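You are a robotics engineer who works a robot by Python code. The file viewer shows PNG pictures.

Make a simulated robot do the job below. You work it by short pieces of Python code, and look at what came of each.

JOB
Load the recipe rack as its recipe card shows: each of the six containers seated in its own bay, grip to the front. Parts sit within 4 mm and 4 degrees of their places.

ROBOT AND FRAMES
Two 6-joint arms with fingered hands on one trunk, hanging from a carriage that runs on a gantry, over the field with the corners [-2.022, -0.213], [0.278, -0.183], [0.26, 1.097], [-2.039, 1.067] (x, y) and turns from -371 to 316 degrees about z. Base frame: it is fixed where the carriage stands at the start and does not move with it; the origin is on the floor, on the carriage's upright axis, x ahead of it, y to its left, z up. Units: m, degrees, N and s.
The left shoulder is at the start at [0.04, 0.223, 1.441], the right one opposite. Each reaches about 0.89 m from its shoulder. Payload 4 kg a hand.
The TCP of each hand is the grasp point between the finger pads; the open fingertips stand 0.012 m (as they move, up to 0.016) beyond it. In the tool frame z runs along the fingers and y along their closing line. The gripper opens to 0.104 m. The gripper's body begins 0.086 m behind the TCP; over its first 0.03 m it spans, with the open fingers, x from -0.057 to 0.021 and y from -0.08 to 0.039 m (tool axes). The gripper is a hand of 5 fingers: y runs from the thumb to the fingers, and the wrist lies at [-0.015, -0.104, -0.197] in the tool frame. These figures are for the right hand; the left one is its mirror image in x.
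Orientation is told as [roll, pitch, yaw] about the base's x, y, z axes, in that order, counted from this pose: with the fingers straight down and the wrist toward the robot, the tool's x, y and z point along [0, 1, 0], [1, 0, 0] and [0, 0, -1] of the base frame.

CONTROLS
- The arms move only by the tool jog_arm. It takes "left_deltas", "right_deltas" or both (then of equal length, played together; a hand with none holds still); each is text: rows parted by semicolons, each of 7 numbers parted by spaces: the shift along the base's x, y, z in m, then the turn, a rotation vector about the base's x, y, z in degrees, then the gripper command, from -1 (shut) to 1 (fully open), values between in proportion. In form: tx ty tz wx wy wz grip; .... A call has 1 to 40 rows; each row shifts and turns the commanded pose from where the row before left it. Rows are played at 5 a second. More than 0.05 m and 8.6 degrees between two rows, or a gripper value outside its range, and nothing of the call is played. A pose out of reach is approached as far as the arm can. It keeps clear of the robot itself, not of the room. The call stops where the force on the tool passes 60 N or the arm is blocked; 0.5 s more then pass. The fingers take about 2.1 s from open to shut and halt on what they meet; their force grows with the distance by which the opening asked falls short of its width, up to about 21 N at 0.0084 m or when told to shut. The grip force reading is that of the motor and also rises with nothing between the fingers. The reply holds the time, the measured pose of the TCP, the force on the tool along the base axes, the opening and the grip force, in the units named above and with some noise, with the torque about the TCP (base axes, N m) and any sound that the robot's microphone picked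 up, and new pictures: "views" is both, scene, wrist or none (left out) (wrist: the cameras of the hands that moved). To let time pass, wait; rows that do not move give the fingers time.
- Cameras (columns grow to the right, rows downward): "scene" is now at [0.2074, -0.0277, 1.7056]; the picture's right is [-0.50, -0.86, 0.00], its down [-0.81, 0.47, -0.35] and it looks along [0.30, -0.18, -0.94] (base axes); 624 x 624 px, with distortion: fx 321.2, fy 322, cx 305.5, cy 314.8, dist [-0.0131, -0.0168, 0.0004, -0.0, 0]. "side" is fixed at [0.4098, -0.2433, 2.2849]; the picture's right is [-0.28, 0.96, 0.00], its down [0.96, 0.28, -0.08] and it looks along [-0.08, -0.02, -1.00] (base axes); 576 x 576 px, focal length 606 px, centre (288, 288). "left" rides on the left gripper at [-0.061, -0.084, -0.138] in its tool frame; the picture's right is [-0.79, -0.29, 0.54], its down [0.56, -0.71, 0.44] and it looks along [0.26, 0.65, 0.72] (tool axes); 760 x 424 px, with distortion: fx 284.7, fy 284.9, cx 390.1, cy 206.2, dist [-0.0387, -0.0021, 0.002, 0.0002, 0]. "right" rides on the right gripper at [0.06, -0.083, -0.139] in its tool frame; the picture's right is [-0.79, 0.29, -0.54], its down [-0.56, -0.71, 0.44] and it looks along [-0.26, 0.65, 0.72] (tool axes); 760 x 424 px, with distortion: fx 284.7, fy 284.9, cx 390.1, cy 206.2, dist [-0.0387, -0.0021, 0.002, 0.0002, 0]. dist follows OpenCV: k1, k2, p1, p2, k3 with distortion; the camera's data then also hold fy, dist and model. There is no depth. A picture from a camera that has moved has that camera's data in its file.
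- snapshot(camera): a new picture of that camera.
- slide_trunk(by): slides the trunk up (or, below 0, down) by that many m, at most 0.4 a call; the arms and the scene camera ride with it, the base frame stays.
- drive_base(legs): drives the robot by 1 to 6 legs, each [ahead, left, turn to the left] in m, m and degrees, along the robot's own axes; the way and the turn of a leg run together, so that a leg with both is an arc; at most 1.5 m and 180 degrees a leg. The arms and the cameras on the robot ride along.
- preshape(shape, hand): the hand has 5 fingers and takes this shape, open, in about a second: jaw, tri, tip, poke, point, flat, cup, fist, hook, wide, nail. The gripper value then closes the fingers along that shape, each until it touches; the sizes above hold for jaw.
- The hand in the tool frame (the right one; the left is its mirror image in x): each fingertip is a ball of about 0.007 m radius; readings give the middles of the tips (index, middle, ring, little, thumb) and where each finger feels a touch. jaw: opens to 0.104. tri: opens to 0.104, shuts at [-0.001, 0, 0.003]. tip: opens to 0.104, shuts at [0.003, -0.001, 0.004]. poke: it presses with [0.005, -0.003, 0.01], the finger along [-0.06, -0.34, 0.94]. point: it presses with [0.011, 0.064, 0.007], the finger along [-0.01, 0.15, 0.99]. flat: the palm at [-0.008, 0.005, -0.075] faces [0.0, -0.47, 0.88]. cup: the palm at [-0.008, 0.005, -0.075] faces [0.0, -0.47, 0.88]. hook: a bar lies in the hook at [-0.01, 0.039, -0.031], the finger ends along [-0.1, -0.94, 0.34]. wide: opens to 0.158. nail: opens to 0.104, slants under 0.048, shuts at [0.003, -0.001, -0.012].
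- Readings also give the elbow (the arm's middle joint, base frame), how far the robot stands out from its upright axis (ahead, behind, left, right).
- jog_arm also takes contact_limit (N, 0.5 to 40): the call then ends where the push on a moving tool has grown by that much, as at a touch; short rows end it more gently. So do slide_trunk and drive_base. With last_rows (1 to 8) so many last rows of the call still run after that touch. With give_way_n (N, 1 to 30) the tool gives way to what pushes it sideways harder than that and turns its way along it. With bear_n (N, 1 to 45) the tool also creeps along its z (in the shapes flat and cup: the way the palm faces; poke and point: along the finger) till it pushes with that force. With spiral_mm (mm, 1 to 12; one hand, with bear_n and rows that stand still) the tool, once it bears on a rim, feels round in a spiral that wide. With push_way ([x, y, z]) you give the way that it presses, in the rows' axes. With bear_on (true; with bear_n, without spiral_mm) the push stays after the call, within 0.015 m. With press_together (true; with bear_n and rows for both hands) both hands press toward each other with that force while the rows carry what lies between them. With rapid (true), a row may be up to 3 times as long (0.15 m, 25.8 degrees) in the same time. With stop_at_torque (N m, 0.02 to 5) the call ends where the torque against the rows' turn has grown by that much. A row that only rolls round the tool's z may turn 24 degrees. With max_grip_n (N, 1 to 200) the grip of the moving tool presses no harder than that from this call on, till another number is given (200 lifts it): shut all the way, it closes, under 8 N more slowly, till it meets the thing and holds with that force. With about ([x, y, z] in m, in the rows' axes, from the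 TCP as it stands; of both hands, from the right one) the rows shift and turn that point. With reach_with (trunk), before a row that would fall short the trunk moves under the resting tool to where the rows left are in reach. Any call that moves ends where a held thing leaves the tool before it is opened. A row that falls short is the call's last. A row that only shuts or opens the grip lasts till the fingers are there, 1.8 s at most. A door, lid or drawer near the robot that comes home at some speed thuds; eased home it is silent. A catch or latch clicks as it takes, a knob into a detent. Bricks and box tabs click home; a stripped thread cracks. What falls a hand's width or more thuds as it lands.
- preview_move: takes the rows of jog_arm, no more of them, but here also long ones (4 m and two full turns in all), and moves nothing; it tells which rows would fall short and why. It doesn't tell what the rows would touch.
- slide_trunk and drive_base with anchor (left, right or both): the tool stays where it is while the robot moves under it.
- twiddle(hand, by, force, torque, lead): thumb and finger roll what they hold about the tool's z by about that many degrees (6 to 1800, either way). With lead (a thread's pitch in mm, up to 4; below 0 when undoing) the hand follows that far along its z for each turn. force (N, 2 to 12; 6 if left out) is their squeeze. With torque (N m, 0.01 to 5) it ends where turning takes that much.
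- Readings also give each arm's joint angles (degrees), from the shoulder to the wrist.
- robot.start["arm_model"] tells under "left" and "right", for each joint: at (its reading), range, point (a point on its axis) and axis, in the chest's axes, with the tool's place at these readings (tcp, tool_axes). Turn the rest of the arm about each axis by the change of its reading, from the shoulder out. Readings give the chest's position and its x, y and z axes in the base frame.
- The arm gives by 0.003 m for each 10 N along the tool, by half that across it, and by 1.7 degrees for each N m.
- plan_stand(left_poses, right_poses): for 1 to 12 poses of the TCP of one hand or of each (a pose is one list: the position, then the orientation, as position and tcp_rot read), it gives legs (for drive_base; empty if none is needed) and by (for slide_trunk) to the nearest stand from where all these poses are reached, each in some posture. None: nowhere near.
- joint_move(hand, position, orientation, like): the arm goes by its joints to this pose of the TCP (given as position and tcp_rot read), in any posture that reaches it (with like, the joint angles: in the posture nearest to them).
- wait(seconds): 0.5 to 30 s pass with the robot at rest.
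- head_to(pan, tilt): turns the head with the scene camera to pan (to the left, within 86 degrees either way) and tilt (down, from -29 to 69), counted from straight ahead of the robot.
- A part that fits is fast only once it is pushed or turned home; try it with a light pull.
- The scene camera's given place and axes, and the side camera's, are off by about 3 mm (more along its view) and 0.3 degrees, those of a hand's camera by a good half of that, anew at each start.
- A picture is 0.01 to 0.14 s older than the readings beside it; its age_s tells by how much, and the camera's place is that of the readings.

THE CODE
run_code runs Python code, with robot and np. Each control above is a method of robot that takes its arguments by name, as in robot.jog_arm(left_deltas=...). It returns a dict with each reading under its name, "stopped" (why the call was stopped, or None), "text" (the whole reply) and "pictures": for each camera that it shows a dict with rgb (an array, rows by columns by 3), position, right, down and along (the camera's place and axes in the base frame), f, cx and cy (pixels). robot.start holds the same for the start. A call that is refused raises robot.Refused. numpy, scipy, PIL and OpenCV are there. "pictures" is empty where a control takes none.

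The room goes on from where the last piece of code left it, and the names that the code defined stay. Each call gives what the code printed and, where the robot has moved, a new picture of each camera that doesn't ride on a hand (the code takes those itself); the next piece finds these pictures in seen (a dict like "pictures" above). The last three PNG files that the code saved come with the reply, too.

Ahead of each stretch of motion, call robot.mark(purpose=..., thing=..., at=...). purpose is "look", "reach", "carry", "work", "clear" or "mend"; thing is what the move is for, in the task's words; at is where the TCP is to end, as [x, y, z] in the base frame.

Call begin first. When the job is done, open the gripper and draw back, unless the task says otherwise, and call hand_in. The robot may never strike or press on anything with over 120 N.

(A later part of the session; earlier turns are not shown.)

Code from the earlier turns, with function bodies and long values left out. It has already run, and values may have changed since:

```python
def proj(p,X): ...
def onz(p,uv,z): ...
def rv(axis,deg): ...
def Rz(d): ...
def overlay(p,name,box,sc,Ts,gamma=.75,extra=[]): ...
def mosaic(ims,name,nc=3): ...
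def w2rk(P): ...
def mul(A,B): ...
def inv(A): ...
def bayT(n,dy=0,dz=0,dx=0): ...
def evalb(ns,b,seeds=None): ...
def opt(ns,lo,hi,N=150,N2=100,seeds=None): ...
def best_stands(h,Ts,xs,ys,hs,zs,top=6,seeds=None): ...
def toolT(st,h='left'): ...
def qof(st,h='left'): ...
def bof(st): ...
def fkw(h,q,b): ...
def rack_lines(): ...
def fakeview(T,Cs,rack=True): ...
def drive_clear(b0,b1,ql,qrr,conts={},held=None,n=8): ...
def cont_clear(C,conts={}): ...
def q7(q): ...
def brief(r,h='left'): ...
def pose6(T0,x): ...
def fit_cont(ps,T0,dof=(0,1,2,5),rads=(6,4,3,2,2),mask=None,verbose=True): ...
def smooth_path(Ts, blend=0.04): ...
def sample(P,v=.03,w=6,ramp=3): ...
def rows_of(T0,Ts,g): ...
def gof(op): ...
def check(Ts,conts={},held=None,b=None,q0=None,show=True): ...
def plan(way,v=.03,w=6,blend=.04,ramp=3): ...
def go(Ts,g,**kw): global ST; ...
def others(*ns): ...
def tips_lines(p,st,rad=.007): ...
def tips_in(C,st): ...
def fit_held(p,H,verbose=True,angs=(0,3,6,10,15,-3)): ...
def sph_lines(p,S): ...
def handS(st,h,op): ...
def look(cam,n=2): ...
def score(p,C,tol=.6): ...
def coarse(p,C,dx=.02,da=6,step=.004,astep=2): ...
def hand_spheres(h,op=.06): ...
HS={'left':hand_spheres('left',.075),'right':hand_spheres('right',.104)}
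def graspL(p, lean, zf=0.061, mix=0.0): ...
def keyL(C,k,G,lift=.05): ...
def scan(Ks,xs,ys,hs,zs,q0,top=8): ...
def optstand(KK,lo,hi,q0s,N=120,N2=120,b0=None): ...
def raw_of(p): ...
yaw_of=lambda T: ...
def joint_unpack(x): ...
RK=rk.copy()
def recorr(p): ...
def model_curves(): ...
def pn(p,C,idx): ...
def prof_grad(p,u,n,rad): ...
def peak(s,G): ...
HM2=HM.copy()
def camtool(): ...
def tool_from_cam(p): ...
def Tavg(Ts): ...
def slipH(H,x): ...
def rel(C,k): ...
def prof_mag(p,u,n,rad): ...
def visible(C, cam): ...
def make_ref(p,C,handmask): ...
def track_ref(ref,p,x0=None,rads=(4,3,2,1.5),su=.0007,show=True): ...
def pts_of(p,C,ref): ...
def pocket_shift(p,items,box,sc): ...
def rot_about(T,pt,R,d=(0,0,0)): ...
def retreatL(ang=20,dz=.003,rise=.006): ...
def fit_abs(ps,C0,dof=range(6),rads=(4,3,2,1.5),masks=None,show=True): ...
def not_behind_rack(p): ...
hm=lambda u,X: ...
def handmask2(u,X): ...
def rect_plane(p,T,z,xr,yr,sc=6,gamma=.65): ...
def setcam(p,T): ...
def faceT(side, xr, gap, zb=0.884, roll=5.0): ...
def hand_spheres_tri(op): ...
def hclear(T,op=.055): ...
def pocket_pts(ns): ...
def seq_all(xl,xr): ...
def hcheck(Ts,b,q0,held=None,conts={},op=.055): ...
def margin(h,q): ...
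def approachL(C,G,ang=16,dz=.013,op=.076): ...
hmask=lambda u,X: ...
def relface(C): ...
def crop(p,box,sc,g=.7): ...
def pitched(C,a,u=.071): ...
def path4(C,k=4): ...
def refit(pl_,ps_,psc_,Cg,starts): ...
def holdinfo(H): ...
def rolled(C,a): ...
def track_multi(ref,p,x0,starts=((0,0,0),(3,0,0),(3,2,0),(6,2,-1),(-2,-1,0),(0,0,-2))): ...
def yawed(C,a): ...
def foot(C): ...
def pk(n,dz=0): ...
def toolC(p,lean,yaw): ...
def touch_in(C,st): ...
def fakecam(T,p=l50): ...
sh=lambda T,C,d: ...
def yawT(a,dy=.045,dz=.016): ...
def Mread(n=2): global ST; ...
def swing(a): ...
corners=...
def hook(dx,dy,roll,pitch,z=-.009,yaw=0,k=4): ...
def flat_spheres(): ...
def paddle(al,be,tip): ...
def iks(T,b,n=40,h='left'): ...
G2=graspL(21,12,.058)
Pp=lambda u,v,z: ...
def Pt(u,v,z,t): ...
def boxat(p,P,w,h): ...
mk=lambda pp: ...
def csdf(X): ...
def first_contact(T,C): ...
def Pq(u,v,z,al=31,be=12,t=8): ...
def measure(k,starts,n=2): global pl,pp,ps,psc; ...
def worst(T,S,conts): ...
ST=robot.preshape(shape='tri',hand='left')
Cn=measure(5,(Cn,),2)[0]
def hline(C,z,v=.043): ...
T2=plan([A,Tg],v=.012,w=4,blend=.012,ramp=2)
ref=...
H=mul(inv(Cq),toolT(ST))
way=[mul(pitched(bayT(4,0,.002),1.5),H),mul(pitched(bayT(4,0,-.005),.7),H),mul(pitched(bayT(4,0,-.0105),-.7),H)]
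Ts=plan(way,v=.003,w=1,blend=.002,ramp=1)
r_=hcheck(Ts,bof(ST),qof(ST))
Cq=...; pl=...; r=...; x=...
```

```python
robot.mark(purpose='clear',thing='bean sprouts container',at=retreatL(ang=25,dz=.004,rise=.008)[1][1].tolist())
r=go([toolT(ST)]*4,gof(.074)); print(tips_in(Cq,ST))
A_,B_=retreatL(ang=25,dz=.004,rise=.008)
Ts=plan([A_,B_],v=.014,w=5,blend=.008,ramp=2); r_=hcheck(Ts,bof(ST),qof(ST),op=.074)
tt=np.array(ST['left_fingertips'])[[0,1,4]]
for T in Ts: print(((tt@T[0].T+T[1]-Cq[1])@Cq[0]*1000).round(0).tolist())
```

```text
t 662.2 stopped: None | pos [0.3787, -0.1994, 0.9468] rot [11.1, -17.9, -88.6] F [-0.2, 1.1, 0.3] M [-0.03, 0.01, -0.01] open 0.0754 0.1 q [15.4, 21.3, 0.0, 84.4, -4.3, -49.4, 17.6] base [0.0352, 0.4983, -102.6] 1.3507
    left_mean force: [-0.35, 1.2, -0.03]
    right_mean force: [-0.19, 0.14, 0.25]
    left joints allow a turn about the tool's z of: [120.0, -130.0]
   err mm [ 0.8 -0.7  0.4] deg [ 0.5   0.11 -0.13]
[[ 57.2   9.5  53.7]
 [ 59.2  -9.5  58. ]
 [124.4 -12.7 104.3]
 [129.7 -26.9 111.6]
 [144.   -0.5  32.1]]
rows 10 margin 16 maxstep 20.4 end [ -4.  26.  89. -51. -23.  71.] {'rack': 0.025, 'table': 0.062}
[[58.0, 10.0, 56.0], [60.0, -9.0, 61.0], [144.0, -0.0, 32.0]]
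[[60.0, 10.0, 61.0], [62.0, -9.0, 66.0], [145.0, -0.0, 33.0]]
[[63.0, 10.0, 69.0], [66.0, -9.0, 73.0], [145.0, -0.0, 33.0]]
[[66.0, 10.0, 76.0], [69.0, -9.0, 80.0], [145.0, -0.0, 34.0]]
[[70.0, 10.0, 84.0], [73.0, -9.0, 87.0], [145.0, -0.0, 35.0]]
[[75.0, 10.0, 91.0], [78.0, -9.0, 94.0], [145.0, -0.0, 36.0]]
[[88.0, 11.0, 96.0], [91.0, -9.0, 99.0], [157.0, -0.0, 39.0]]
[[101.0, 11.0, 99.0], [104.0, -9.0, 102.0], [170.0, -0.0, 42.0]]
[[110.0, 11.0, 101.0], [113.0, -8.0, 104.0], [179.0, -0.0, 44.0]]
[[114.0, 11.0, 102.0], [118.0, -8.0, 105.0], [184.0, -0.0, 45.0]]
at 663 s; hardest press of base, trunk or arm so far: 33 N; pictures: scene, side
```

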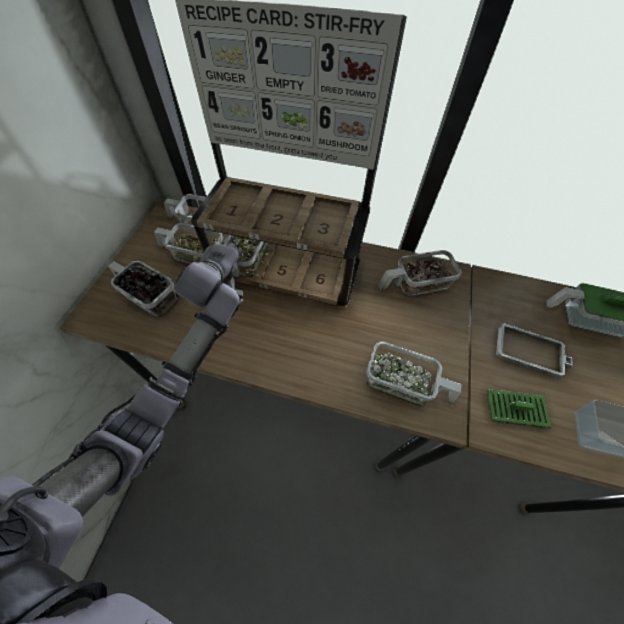

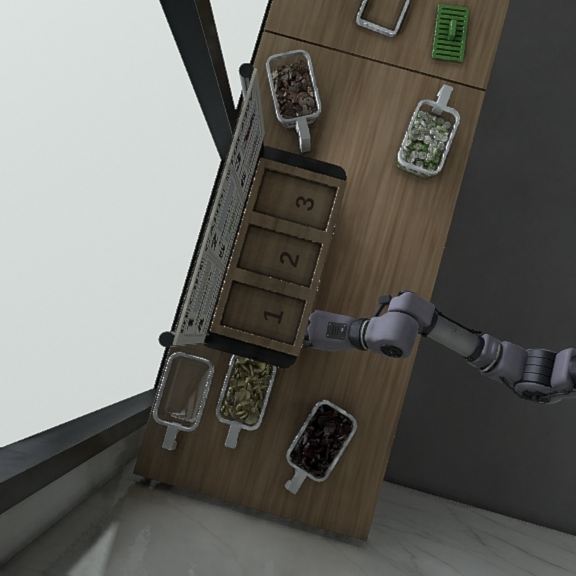

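```python
A_,B_=retreatL(ang=22,dz=.004,rise=.008); A_=sh(A_,bayT(4),[.003,0,0])
Ts=plan([A_,B_],v=.012,w=3.2,blend=.008,ramp=2); r_=hcheck(Ts,bof(ST),qof(ST),op=.074)
print([((tt[:1]@T[0].T+T[1]-Cq[1])@Cq[0]*1000).round(0).tolist() for T in Ts])
r=go(Ts,gof(.074))
res=measure(4,(Cq,bayT(4,0,-.008)),2); C4=res[0]
overlay(pl,'l2.png',(200,0,760,424),2.5,[C4],gamma=.6,extra=[pk(4),pk(5),foot(C4)])
```

```text
rows 12 margin 18 maxstep 10.4 end [ -3.  24.  92. -39. -26.  58.] {'rack': 0.025, 'table': 0.062}
[[[58.0, 10.0, 55.0]], [[59.0, 10.0, 59.0]], [[62.0, 10.0, 64.0]], [[64.0, 10.0, 69.0]], [[66.0, 10.0, 74.0]], [[69.0, 10.0, 79.0]], [[72.0, 10.0, 84.0]], [[77.0, 10.0, 89.0]], [[89.0, 10.0, 92.0]], [[100.0, 10.0, 95.0]], [[108.0, 11.0, 97.0]], [[111.0, 11.0, 98.0]]]
t 669.6 stopped: None | pos [0.3785, -0.1497, 0.974] rot [10.8, -39.9, -88.0] F [-0.2, 0.2, -0.2] M [-0.01, -0.02, 0.0] open 0.0752 0.1 q [-3.0, 24.6, 0.0, 91.8, -39.6, -26.7, 58.8] base [0.0352, 0.4983, -102.6] 1.3507
    left joints allow a turn about the tool's z of: [180.0, -150.0]
   err mm [0.5 0.2 0.6] deg [-0.    0.    0.45]
abs fit inliers 459 of 595 pos [ 0.3796 -0.3013  0.9024] rpy [ 0.39  2.92 90.75]
vs bay 4 : out 0.9  right 1.5  up -4.6 mm; roll 0.39 pitch 2.92 yaw -0.04
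[[66.8, 40.5, -7.7], [-65.0, 40.6, -1.0], [66.7, -37.5, -8.3], [-65.1, -37.4, -1.5]]
abs fit inliers 455 of 573 pos [ 0.3797 -0.3014  0.9023] rpy [ 0.35  2.94 90.72]
vs bay 4 : out 0.7  right 1.5  up -4.7 mm; roll 0.35 pitch 2.94 yaw -0.06
[[66.7, 40.4, -7.8], [-65.2, 40.5, -1.0], [66.5, -37.6, -8.3], [-65.3, -37.5, -1.5]]
at 673 s; hardest press of base, trunk or arm so far: 33 N; pictures: scene, side, l2.png
```

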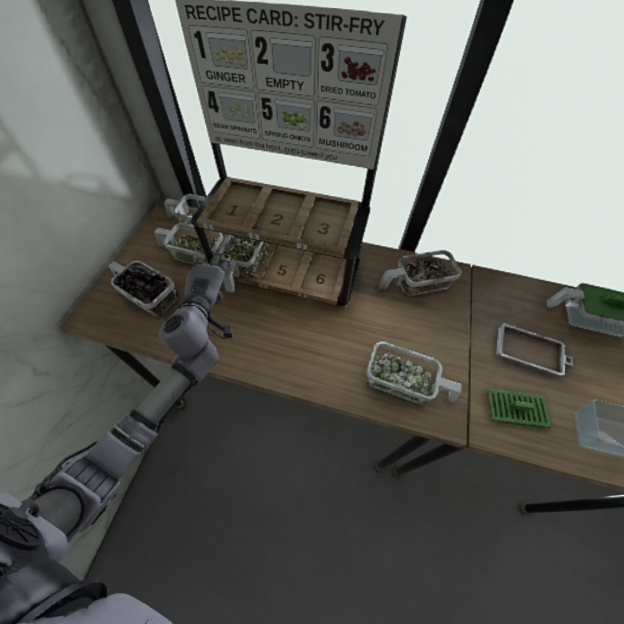

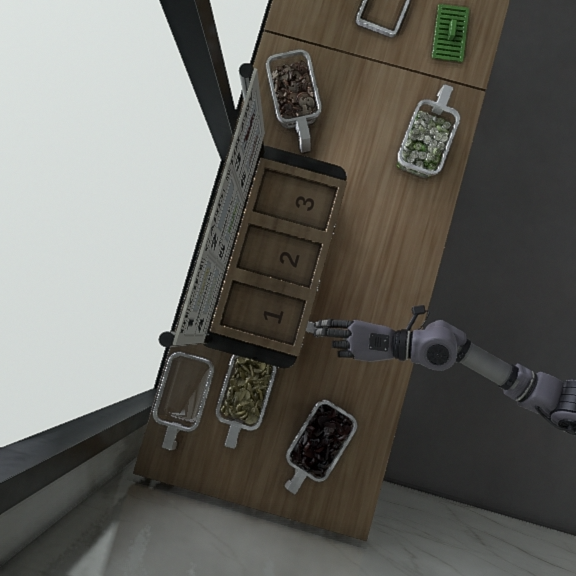

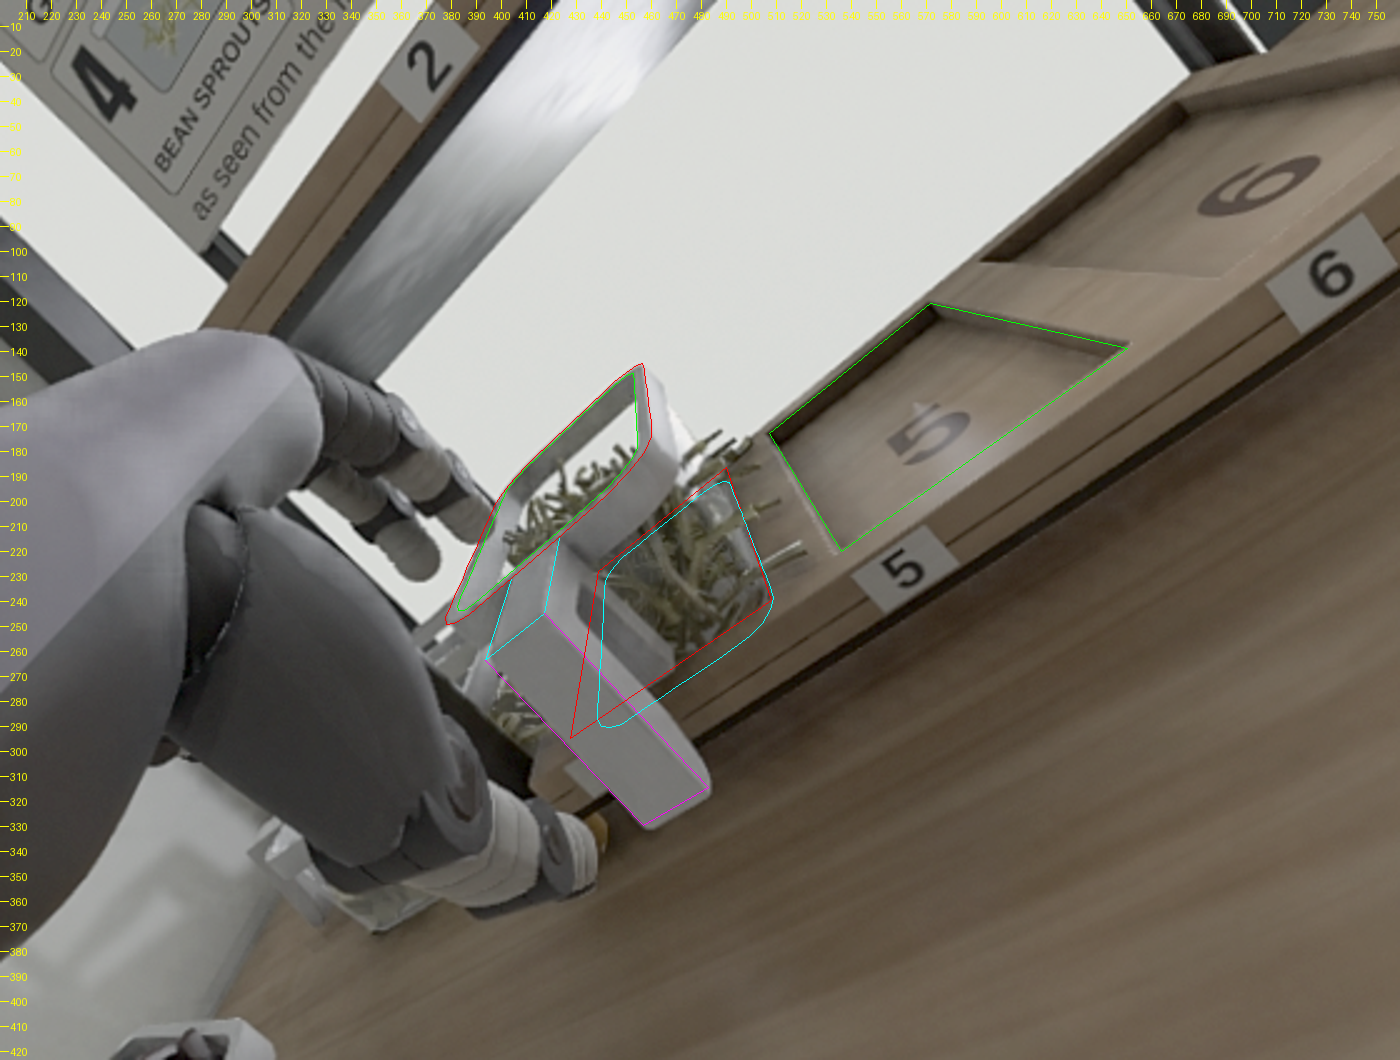

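```python
for i in range(4):
    ST=robot.wait(seconds=6); print(ST['t']); C4=measure(4,(C4,),2)[0]
ims=[]
for i in range(2):
    p=look('left',1); ims.append(crop(p,(430,140,530,250),7,.6))
mosaic(ims,'m.png',2)
```

```text
683.3
abs fit inliers 463 of 585 pos [ 0.3797 -0.3002  0.9021] rpy [ 0.3   2.99 90.73]
vs bay 4 : out 1.9  right 1.4  up -4.9 mm; roll 0.30 pitch 2.99 yaw -0.06
[[67.9, 40.4, -8.1], [-64.0, 40.5, -1.2], [67.7, -37.6, -8.5], [-64.1, -37.5, -1.6]]
696.4
abs fit inliers 454 of 589 pos [ 0.3797 -0.2998  0.9021] rpy [ 0.28  3.01 90.81]
vs bay 4 : out 2.3  right 1.4  up -4.9 mm; roll 0.28 pitch 3.01 yaw 0.02
[[68.2, 40.5, -8.2], [-63.6, 40.4, -1.3], [68.2, -37.5, -8.6], [-63.6, -37.6, -1.6]]
709.4
abs fit inliers 460 of 584 pos [ 0.3797 -0.3     0.9022] rpy [ 0.26  3.05 90.82]
vs bay 4 : out 2.1  right 1.4  up -4.8 mm; roll 0.26 pitch 3.05 yaw 0.03
[[68.0, 40.5, -8.1], [-63.8, 40.4, -1.1], [68.1, -37.5, -8.5], [-63.8, -37.6, -1.5]]
722.5
abs fit inliers 450 of 574 pos [ 0.3791 -0.301   0.9025] rpy [ 0.61  2.93 90.81]
vs bay 4 : out 1.1  right 2.0  up -4.5 mm; roll 0.61 pitch 2.93 yaw 0.02
[[67.0, 41.1, -7.5], [-64.8, 41.0, -0.8], [67.0, -36.9, -8.3], [-64.8, -37.0, -1.6]]
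at 731 s; hardest press of base, trunk or arm so far: 33 N; pictures: scene, side, m.png
```

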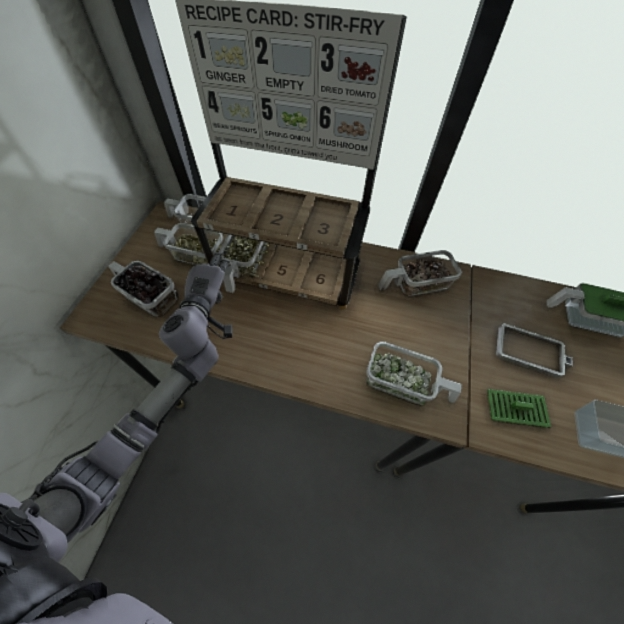

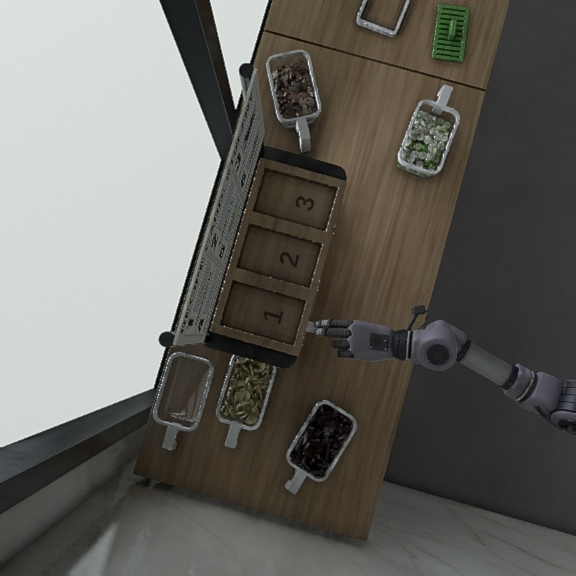

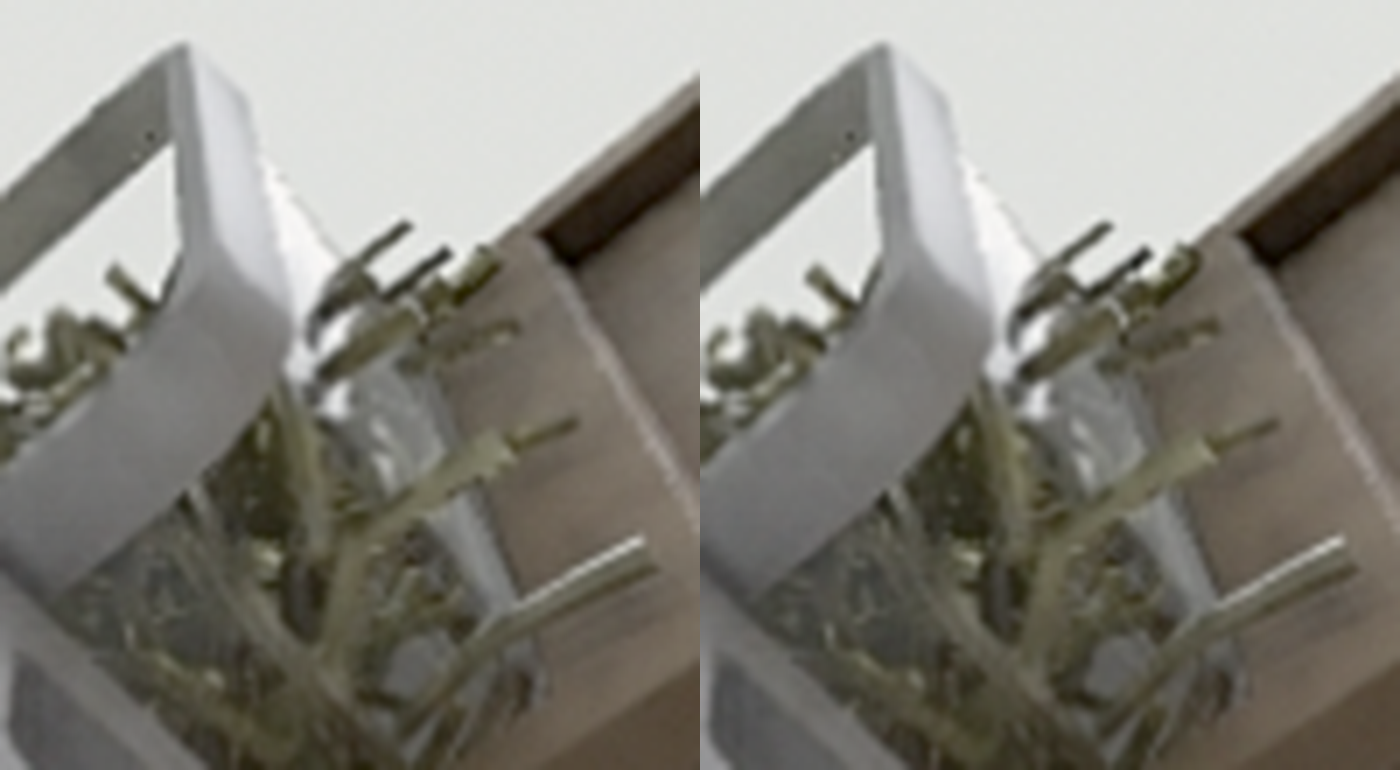

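```python
def slide(du,pitch,z=-.009,k=4,dx=0):
    # rear bottom edge at height z, container shifted out by du
    return pitched(bayT(k,du,z,dx),pitch,u=-.071)
for p_ in (21,24):
    G=graspL(p_,12,.058)
    Cg=(C4[0],C4[1]+C4[0]@[-.002,-.0005,-.001])
    B,A,Tg=approachL(Cg,G,ang=18,dz=.013,op=.08)
    T2=plan([A,Tg],v=.012,w=3.2,blend=.012,ramp=2); qs,_=hcheck(T2,bof(ST),qof(ST),op=.08)
    Cs=[slide(.001,0,.003),slide(.03,-2,.003),slide(.03,-5.5),slide(.004,-4.5),slide(-.005,-4),slide(0,0)]
    Tm=sample(smooth_path([Tg]+[mul(C,G) for C in Cs],.002),.008,3,1); q2,_=hcheck(Tm,bof(ST),qs[-1]); print([hclear(mul(C,G)) for C in Cs])
tt=np.array([[-.011,.049,.003],[.01,.049,.004],[0,-.049,.003]])
for T in T2: print(((tt@T[0].T+T[1]-C4[1])@C4[0]*1000).round(0).tolist())
```

```text
rows 11 margin 17 maxstep 10.6 end [ 11.  21.  85. -10. -41.  23.] {'rack': 0.027, 'table': 0.053}
rows 14 margin 34 maxstep 3.4 end [ 13.  21.  85.  -8. -45.  20.] {'rack': 0.014, 'table': 0.061}
[(0.02, -25), (0.035, -25), (0.028, -25), (0.014, -25), (0.013, -26), (0.03, -25)]
rows 11 margin 15 maxstep 12.7 end [ 10.  20.  84. -14. -36.  27.] {'rack': 0.03, 'table': 0.048}
rows 14 margin 30 maxstep 3.5 end [ 12.  21.  85. -11. -41.  23.] {'rack': 0.018, 'table': 0.057}
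[(0.025, -25), (0.04, -25), (0.034, -25), (0.019, -25), (0.017, -25), (0.034, -25)]
[[102.0, 9.0, 104.0], [104.0, -12.0, 106.0], [181.0, -1.0, 46.0]]
[[95.0, 9.0, 102.0], [98.0, -11.0, 105.0], [174.0, -1.0, 43.0]]
[[86.0, 10.0, 100.0], [88.0, -11.0, 103.0], [162.0, -0.0, 39.0]]
[[76.0, 10.0, 97.0], [78.0, -10.0, 100.0], [152.0, -0.0, 35.0]]
[[70.0, 10.0, 90.0], [73.0, -10.0, 93.0], [149.0, -0.0, 31.0]]
[[68.0, 10.0, 84.0], [70.0, -10.0, 87.0], [149.0, -0.0, 29.0]]
[[65.0, 10.0, 78.0], [67.0, -10.0, 81.0], [149.0, -0.0, 27.0]]
[[63.0, 10.0, 72.0], [65.0, -10.0, 75.0], [149.0, -0.0, 25.0]]
[[61.0, 10.0, 65.0], [62.0, -10.0, 68.0], [149.0, -0.0, 23.0]]
[[59.0, 10.0, 61.0], [61.0, -10.0, 64.0], [149.0, -0.0, 22.0]]
[[58.0, 10.0, 59.0], [60.0, -10.0, 62.0], [149.0, -0.0, 21.0]]
at 731 s; hardest press of base, trunk or arm so far: 33 N; pictures: none, as the robot has not moved
```

```python
B4=bayT(4); corner=B4[0]@[-.068,.042,.003]+B4[1]; T0=toolT(ST); plA=look('left',2); C4A=C4
camT=np.array([-.061,-.084,-.138]); cam0=T0[0]@camT+T0[1]; print(cam0,np.linalg.norm(cam0-corner),(cam0-corner)@B4[0])
cs=dict(others('sprouts'),me=C4); S=hand_spheres_tri(.075); HS['left']=S
for psi in (20,30,40):
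  for d in (.06,.10,.14):
    for dp in (0,10):
      T=rot_about(T0,corner,Rz(psi)); cm=T[0]@camT+T[1]; e=corner-cm; e[2]=0; e/=np.linalg.norm(e)
      T=(T[0],T[1]+e*d); T=rot_about(T,T[1],rv(np.cross([0,0,1],e),dp))
      W=rot_about(T0,corner,Rz(psi*.7))
      Ts=plan([W,T],v=.02,w=5); r_=check(Ts,cs,show=False)
      if r_: 
        cm=T[0]@camT+T[1]; print(psi,d,dp,((cm-corner)@B4[0]).round(3),'margin',round(min(margin('left',q) for q in r_[0])),r_[0][-1].round(),{k:v for k,v in r_[1].items() if v<.03})
```

```text
[ 0.2874 -0.0091  1.0156] 0.3803476299477249 [0.3622 0.0477 0.1056]
20 0.06 0 [0.271 0.141 0.106] margin 22 [ 15.   7.  75. -64. -43.  68.] {'rack': 0.018, 'me': 0.017}
20 0.06 10 [0.262 0.137 0.131] margin 22 [ 18.   7.  79. -46. -51.  50.] {'rack': 0.008, 'me': 0.01}
20 0.1 0 [0.235 0.123 0.106] margin 23 [ 21.  10.  66. -64. -40.  71.] {'rack': 0.003, 'me': 0.001}
20 0.1 10 [0.227 0.118 0.131] margin 23 [ 24.  10.  70. -45. -47.  52.] {'rack': -0.003, 'me': 0.005}
20 0.14 0 [0.2   0.104 0.106] margin 22 [ 27.  12.  55. -67. -36.  76.] {'rack': 0.0, 'me': -0.034}
20 0.14 10 [0.191 0.1   0.131] margin 22 [ 30.  12.  59. -46. -43.  55.] {'rack': -0.013, 'me': -0.03}
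30 0.06 0 [0.242 0.186 0.106] margin 22 [ 21.   1.  67. -75. -53.  75.] {'rack': 0.012, 'me': 0.02}
30 0.06 10 [0.235 0.18  0.131] margin 22 [ 24.   1.  70. -59. -58.  61.] {'rack': 0.005, 'me': 0.013}
30 0.1 0 [0.211 0.162 0.106] margin 22 [ 26.   5.  59. -74. -51.  78.] {'rack': 0.003, 'me': 0.011}
30 0.1 10 [0.203 0.156 0.131] margin 22 [ 29.   5.  62. -57. -55.  63.] {'rack': -0.004, 'me': 0.008}
30 0.14 0 [0.179 0.137 0.106] margin 22 [ 32.   8.  49. -74. -47.  82.] {'rack': 0.0, 'me': -0.015}
30 0.14 10 [0.171 0.131 0.131] margin 23 [ 34.   8.  52. -57. -51.  66.] {'rack': -0.014, 'me': -0.012}
40 0.06 0 [0.206 0.225 0.106] margin 20 [ 30.  -3.  53. -82. -64.  84.] {'rack': 0.008, 'me': 0.02}
40 0.06 10 [0.2   0.218 0.131] margin 19 [ 31.  -3.  57. -68. -67.  72.] {'rack': 0.0, 'me': 0.02}
40 0.1 0 [0.179 0.196 0.106] margin 21 [ 34.   1.  46. -80. -62.  86.] {'rack': 0.002, 'me': 0.016}
40 0.1 10 [0.173 0.189 0.131] margin 21 [ 36.   1.  50. -66. -64.  74.] {'rack': -0.008, 'me': 0.009}
40 0.14 0 [0.152 0.166 0.106] margin 22 [ 39.   4.  37. -80. -58.  90.] {'rack': 0.0, 'me': 0.007}
40 0.14 10 [0.146 0.159 0.131] margin 21 [ 41.   4.  41. -65. -60.  77.] {'rack': -0.017, 'me': 0.007}
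at 735 s; hardest press of base, trunk or arm so far: 33 N; pictures: none, as the robot has not moved
```

```python
psi,d=35,.06
T=rot_about(T0,corner,Rz(psi)); cm=T[0]@camT+T[1]; e=corner-cm; e[2]=0; e/=np.linalg.norm(e); TL=(T[0],T[1]+e*d+[0,0,.004])
Ts=plan([rot_about(T0,corner,Rz(psi*.55),(0,0,.003)),TL],v=.022,w=5); r_=check(Ts,cs)
Tback=T0
robot.mark(purpose='look',thing='bean sprouts container (rear right corner)',at=TL[1].tolist())
r=go(Ts,gof(.074))
C4=measure(4,(C4,),2)[0]; plB=pl
u=proj(pl,np.array([corner]))[0]; print(u); bx=(int(u[0]-45),int(u[1]-45),int(u[0]+45),int(u[1]+55))
ims=[crop(look('left',1),bx,7,.6) for i in range(4)]; mosaic(ims,'m.png',2)
overlay(pl,'l2.png',bx,12,[C4],gamma=.6,extra=[pk(4),foot(C4)])
```

```text
rows 11 margin 22 maxstep 6.6 end [ 25.  -1.  61. -79. -59.  78.] {'rack': 0.005, 'table': 0.074, 'me': 0.02}
t 738.4 stopped: None | pos [0.2852, -0.2104, 0.978] rot [10.8, -40.2, -53.0] F [-0.3, 0.0, -0.4] M [-0.01, 0.0, 0.01] open 0.0752 0.1 q [24.6, -0.9, 0.0, 61.5, -78.9, -58.9, 78.8] base [0.0352, 0.4983, -102.6] 1.3507
    left joints allow a turn about the tool's z of: [190.0, -70.0]
   err mm [-0.7  1.1  0.2] deg [-0.4 -0.3 -0.1]
abs fit inliers 345 of 473 pos [ 0.3783 -0.3018  0.9035] rpy [-0.29  3.13 89.85]
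vs bay 4 : out 0.4  right 2.9  up -3.5 mm; roll -0.29 pitch 3.13 yaw -0.94
[[66.9, 40.8, -7.3], [-64.9, 43.0, -0.1], [65.6, -37.2, -6.9], [-66.1, -35.0, 0.3]]
[501.0988 203.2397]
at 748 s; hardest press of base, trunk or arm so far: 33 N; pictures: scene, side, m.png, l2.png
```

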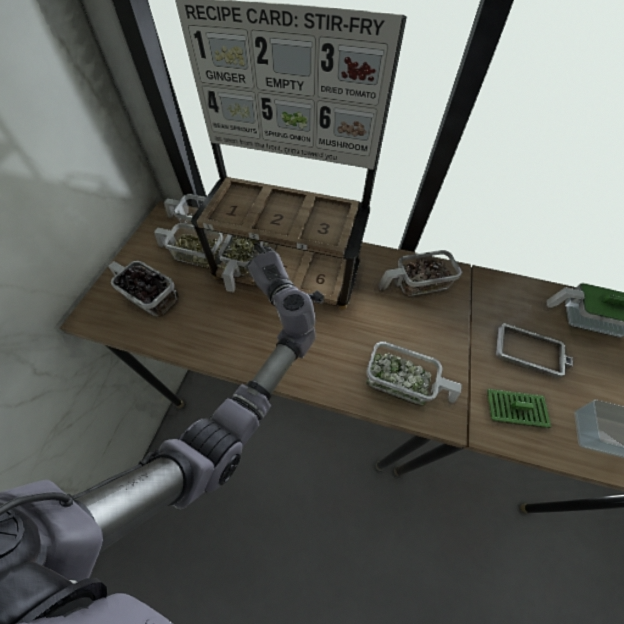

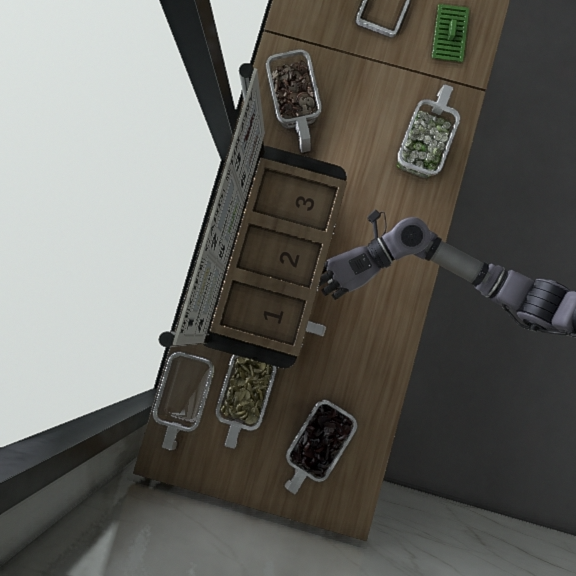

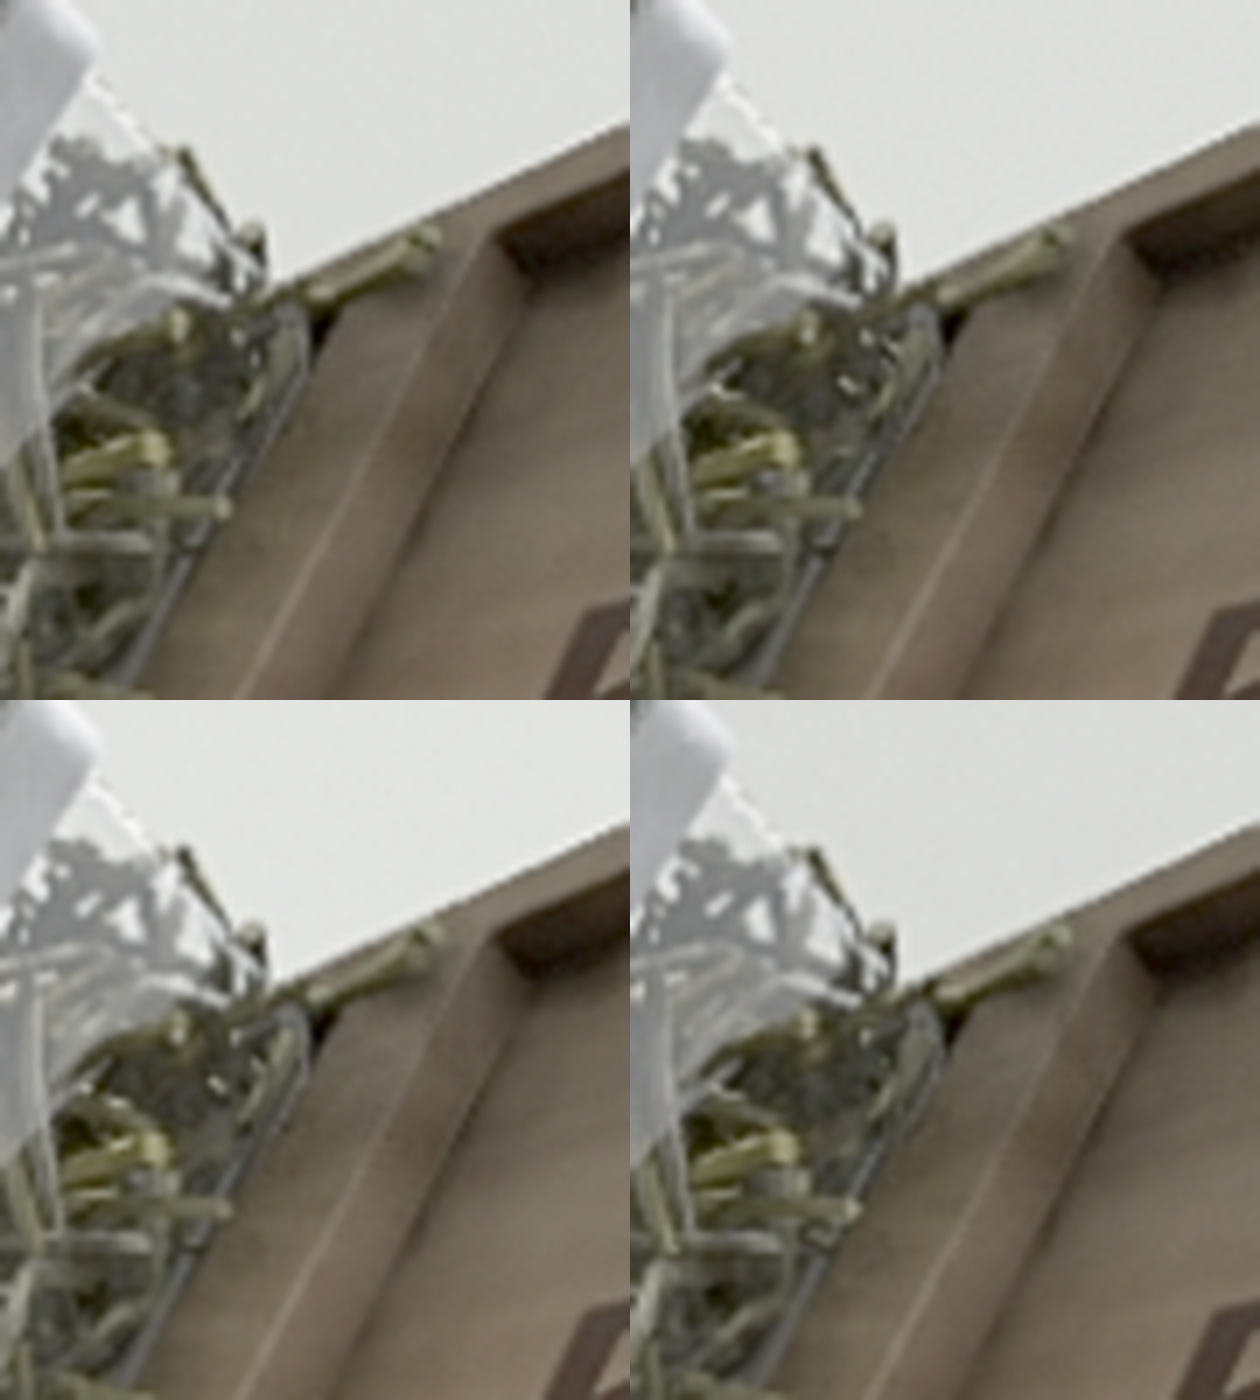

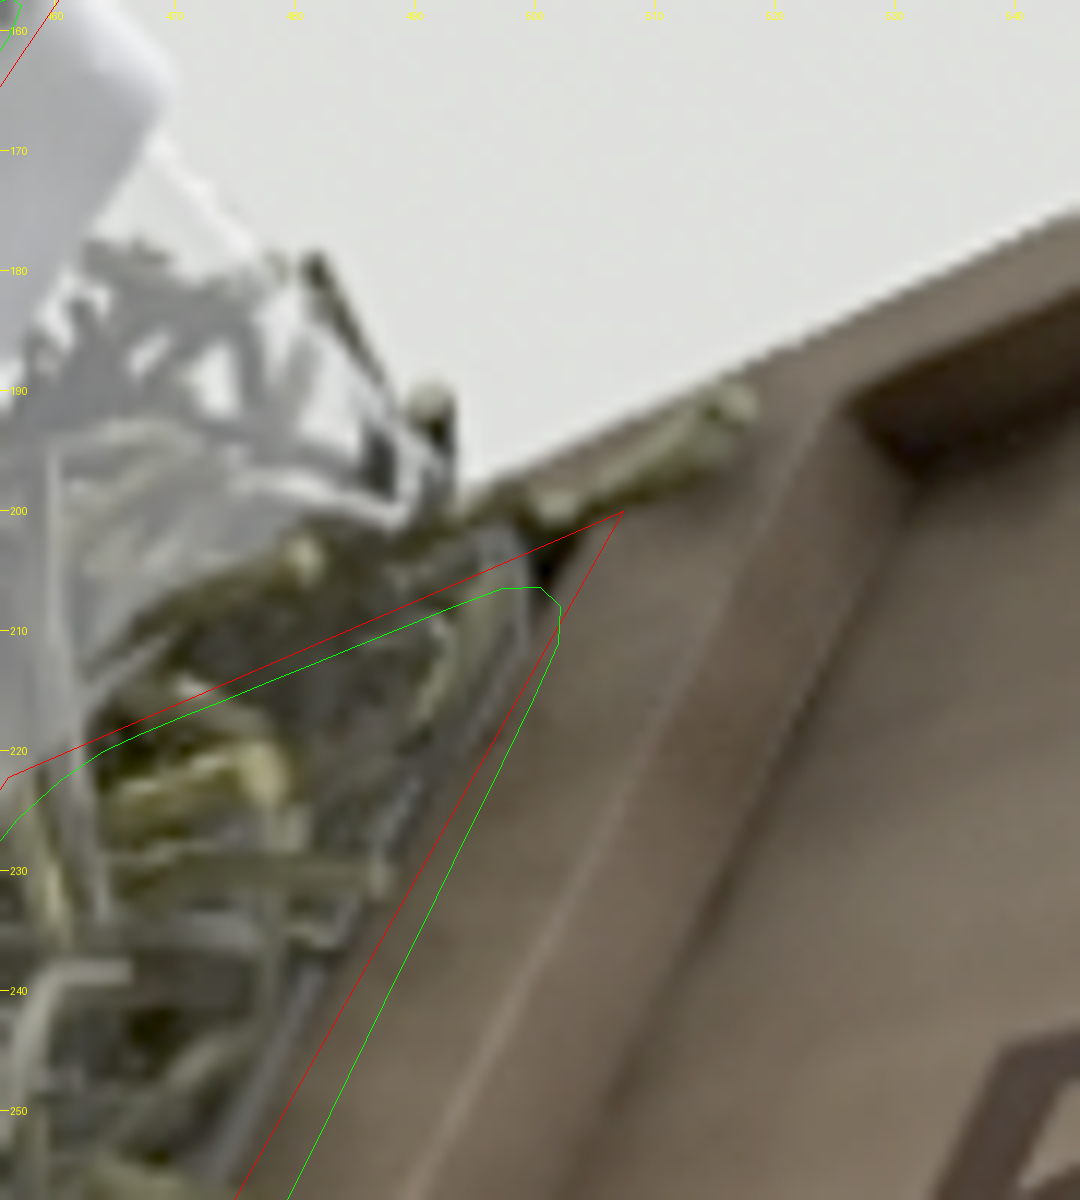

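```python
def inb(X): return ((np.array(X)-B4[1])@B4[0]*1000).round(1)
z0=RK[7]
for nm,px,z in (('tip',(516,192),.002),('kink',(502,199.5),.002),('pocket4 corner',(505.3,200.5),0),('pocket5 corner',(525,191),0),('wall',(495,199),.004)):
    print(nm,inb(onz(plB,[px],z0+z)))
print('model',inb(pk(4)),inb(pk(5)))
overlay(plA,'l2.png',(470,160,530,210),18,[C4A],gamma=.6,extra=[pk(4),pk(5)])
for nm,px,z in (('tip',(500,177),.002),('pocket5 corner',(507,173.5),0)): print(nm,inb(onz(plA,[px],z0+z)))
```

```text
tip [-80.8  56.2   2. ]
kink [-77.9  37.6   2. ]
pocket4 corner [-76.4  41.4   0. ]
pocket5 corner [-78.4  67.3   0. ]
wall [-82.5  26.4   4. ]
model [[ 75.1 -45.2   0. ]
 [ 75.1  45.2   0. ]
 [-75.1  45.2   0. ]
 [-75.1 -45.2   0. ]
 [ 75.1 -45.2   0. ]] [[ 75.1  71.7   0. ]
 [ 75.1 162.1   0. ]
 [-75.1 162.1   0. ]
 [-75.1  71.7   0. ]
 [ 75.1  71.7   0. ]]
tip [-74.1  62.3   2. ]
pocket5 corner [-73.5  71.4   0. ]
at 748 s; hardest press of base, trunk or arm so far: 33 N; pictures: l2.png
```

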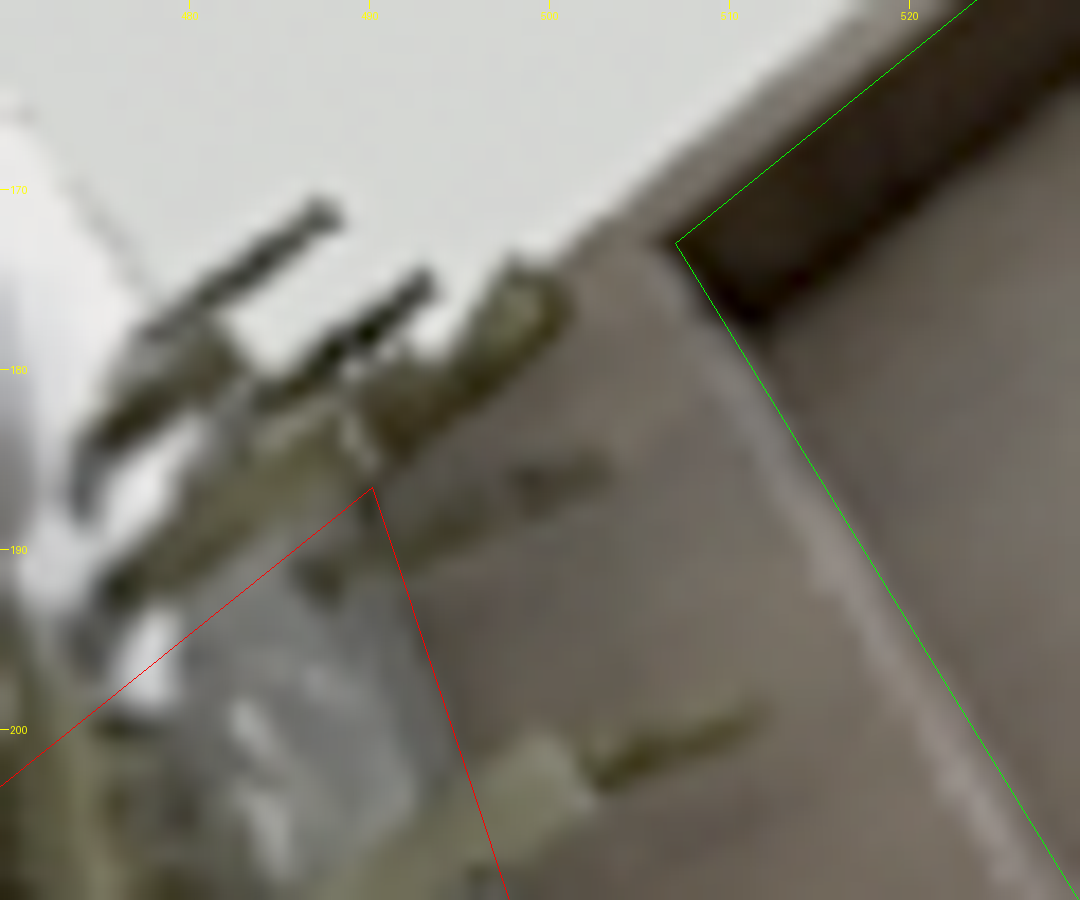

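```python
def rr(du,dv,z,roll,pitch,yaw,k=4):
    B=bayT(k); pt=np.array([-.066,.039,0]); R=Rz(yaw)@B[0]@rv([0,1,0],pitch)@rv([1,0,0],roll)
    return R,B[0]@(pt+[du,dv,z])+B[1]-R@pt
stages=[rr(.002,0,.006,0,0,0),rr(.014,-.024,.005,-5,-1,4),rr(.014,-.024,-.0085,-7.5,-4.3,4),rr(.014,.003,-.0085,-5,-4.3,0),rr(-.006,.003,-.0085,-3,-4,0),rr(0,0,-.009,0,0,0)]
for C in stages: print(corners(C,4),hclear(mul(C,G2)), 'rim left x',w2rk(np.array([[.06,-.052,.07],[-.06,-.052,.07]])@C[0].T+C[1])[:,0].round(3))
Cg=(C4A[0],C4A[1]+C4A[0]@[-.0015,-.0005,-.001])
B,A,Tg=approachL(Cg,G2,ang=18,dz=.013,op=.08)
mid=rot_about(Tback,corner,Rz(17),(0,0,.003))
T1=plan([mid,B],v=.022,w=5); HS['left']=hand_spheres_tri(.08); qs,_=check(T1,dict(others('sprouts'),me=C4A))
T2=sample(smooth_path([B,A,Tg],.012),.012,3.2,2); qs,_=hcheck(T2,bof(ST),qs[-1],op=.08)
Tm=sample(smooth_path([Tg]+[mul(C,G2) for C in stages],.002),.008,3,1); q2,_=hcheck(Tm,bof(ST),qs[-1])
```

```text
[[68.0, 39.0, 6.0], [-64.0, 39.0, 6.0], [68.0, -39.0, 6.0], [-64.0, -39.0, 6.0]] (0.018, -25) rim left x [0.169 0.169]
[[79.7, 24.2, 7.3], [-52.0, 15.0, 5.0], [85.0, -53.3, 14.1], [-46.7, -62.5, 11.8]] (0.023, -25) rim left x [0.178 0.186]
[[79.3, 24.2, 1.4], [-52.0, 15.0, -8.5], [83.9, -53.0, 11.5], [-47.4, -62.2, 1.7]] (0.018, -25) rim left x [0.174 0.183]
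[[79.6, 42.0, 1.4], [-52.0, 42.0, -8.5], [79.1, -35.7, 8.2], [-52.5, -35.7, -1.7]] (0.018, -25) rim left x [0.159 0.159]
[[59.7, 42.0, 0.7], [-72.0, 42.0, -8.5], [59.4, -35.9, 4.8], [-72.3, -35.9, -4.4]] (0.011, -25) rim left x [0.162 0.162]
[[66.0, 39.0, -9.0], [-66.0, 39.0, -9.0], [66.0, -39.0, -9.0], [-66.0, -39.0, -9.0]] (0.03, -25) rim left x [0.169 0.169]
rows 11 margin 19 maxstep 6.5 end [ -5.  25.  90. -49. -24.  68.] {'rack': 0.008, 'table': 0.068, 'me': 0.02}
rows 11 margin 17 maxstep 11.0 end [ 11.  21.  85. -10. -41.  23.] {'rack': 0.028, 'table': 0.053}
rows 13 margin 34 maxstep 3.8 end [ 13.  21.  85.  -8. -45.  20.] {'rack': 0.011, 'table': 0.061}
at 748 s; hardest press of base, trunk or arm so far: 33 N; pictures: none, as the robot has not moved
```

```python
robot.mark(purpose='mend',thing='bean sprouts container (grip again to tuck the sprout in)',at=Tg[1].tolist())
Ts=plan([mid,B,A,Tg],v=.018,w=3.6,blend=.012,ramp=2); r_=hcheck(Ts,bof(ST),qof(ST),op=.08)
tt=np.array([[-.011,.049,.003],[.01,.049,.004],[0,-.049,.003]])
print([((tt@T[0].T+T[1]-C4A[1])@C4A[0]*1000).round(0).tolist() for T in Ts[-9:]])
n1=len(Ts)-8
r=go(Ts[:n1],gof(.08))
pl=look('left',1); Cq=fit_abs([pl],C4A,rads=(6,4,3,2,1.5)); rel(Cq,4)
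d=(Cq[1]+Cq[0]@[.13,0,.04])-(C4A[1]+C4A[0]@[.13,0,.04]); print('grip moved',d.round(4))
if np.linalg.norm(d)<.004:
    r=go(Ts[n1:],gof(.08),contact_limit=8); print(tips_in(Cq,ST))
    if r['stopped'] is None:
        r=go([toolT(ST)]*10,-1); print(ST['left_touch'])
        pl=look('left',1); Cq=fit_abs([pl],Cq,rads=(8,6,4,3,2,1.5)); rel(Cq,4); ref=make_ref(pl,Cq,HM2); holdinfo(ref['H']); x=np.zeros(6)
        overlay(pl,'l2.png',(200,0,760,424),2.5,[Cq],gamma=.6,extra=[pk(4),pk(5)])
```

```text
rows 19 margin 17 maxstep 13.7 end [ 11.  21.  85. -10. -41.  23.] {'rack': 0.008, 'table': 0.053}
[[[109.0, 13.0, 103.0], [111.0, -8.0, 105.0], [186.0, 3.0, 43.0]], [[92.0, 11.0, 101.0], [94.0, -10.0, 104.0], [170.0, -0.0, 41.0]], [[75.0, 10.0, 98.0], [77.0, -10.0, 101.0], [153.0, -0.0, 39.0]], [[68.0, 10.0, 90.0], [70.0, -10.0, 93.0], [150.0, -0.0, 36.0]], [[65.0, 10.0, 82.0], [67.0, -10.0, 85.0], [150.0, -0.0, 33.0]], [[63.0, 10.0, 75.0], [64.0, -10.0, 78.0], [150.0, -0.0, 31.0]], [[60.0, 10.0, 67.0], [61.0, -10.0, 70.0], [150.0, -0.0, 28.0]], [[58.0, 10.0, 62.0], [60.0, -10.0, 65.0], [150.0, -0.0, 27.0]], [[58.0, 10.0, 59.0], [59.0, -10.0, 62.0], [150.0, -0.0, 26.0]]]
t 751.2 stopped: None | pos [0.3762, -0.1464, 0.9701] rot [11.4, -41.3, -88.3] F [-0.2, 0.6, 0.1] M [0.05, -0.01, -0.01] open 0.0808 0.0 q [-3.7, 24.5, 0.0, 90.3, -46.5, -24.8, 65.4] base [0.0352, 0.4983, -102.6] 1.3507
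    left joints allow a turn about the tool's z of: [10.0, -150.0]
   err mm [ 1.5  0.8 -0.7] deg [ 0.54 -0.17 -0.21]
abs fit inliers 275 of 339 pos [ 0.3795 -0.3006  0.904 ] rpy [ 0.44  2.94 91.11]
vs bay 4 : out 1.5  right 1.7  up -3.0 mm; roll 0.44 pitch 2.94 yaw 0.32
grip moved [-0.0005  0.0004  0.0015]
t 755.8 stopped: None | pos [0.3758, -0.1943, 0.9425] rot [11.2, -24.4, -88.8] F [-0.1, -0.2, 0.3] M [-0.04, -0.05, 0.01] open 0.0809 0.0 q [11.1, 20.8, 0.0, 84.9, -10.7, -40.3, 24.1] base [0.0352, 0.4983, -102.6] 1.3507
    left joints allow a turn about the tool's z of: [180.0, -160.0]
   err mm [-2.1 -0.8 -0.9] deg [-0.48  0.11  0.1 ]
[[ 58.7  11.1  55.8]
 [ 59.6  -8.9  58.8]
 [132.6 -12.4  97.6]
 [138.5 -26.8 104.2]
 [148.    2.5  22.9]]
t 758.9 stopped: None | pos [0.376, -0.194, 0.9426] rot [11.1, -24.0, -88.7] F [0.2, 0.7, 1.5] M [0.08, 0.02, 0.01] open 0.0542 20.8 q [11.3, 20.8, 0.0, 85.1, -10.3, -41.0, 23.8] base [0.0352, 0.4983, -102.6] 1.3507
    left_mean force: [-0.13, -0.04, 0.32]
    left_touch: [[-0.0084, 0.0308, 0.002], [0.0099, 0.0317, 0.0022], -, -, [-0.0002, -0.0342, 0.0052]]
    right_mean force: [0.04, -0.05, 0.06]
    left joints allow a turn about the tool's z of: [180.0, -160.0]
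   err mm [0.2 0.3 0.1] deg [0.4  0.1  0.06]
[[-0.0084, 0.0308, 0.002], [0.0099, 0.0317, 0.0022], None, None, [-0.0002, -0.0342, 0.0052]]
abs fit inliers 179 of 244 pos [ 0.3795 -0.3004  0.9048] rpy [ 0.23  4.26 91.25]
vs bay 4 : out 1.8  right 1.7  up -2.2 mm; roll 0.23 pitch 4.26 yaw 0.46
p 19.7 yaw -0.1 lean 10.5 [0.1033 0.001  0.0458]
at 760 s; hardest press of base, trunk or arm so far: 33 N; pictures: scene, side, l2.png
```

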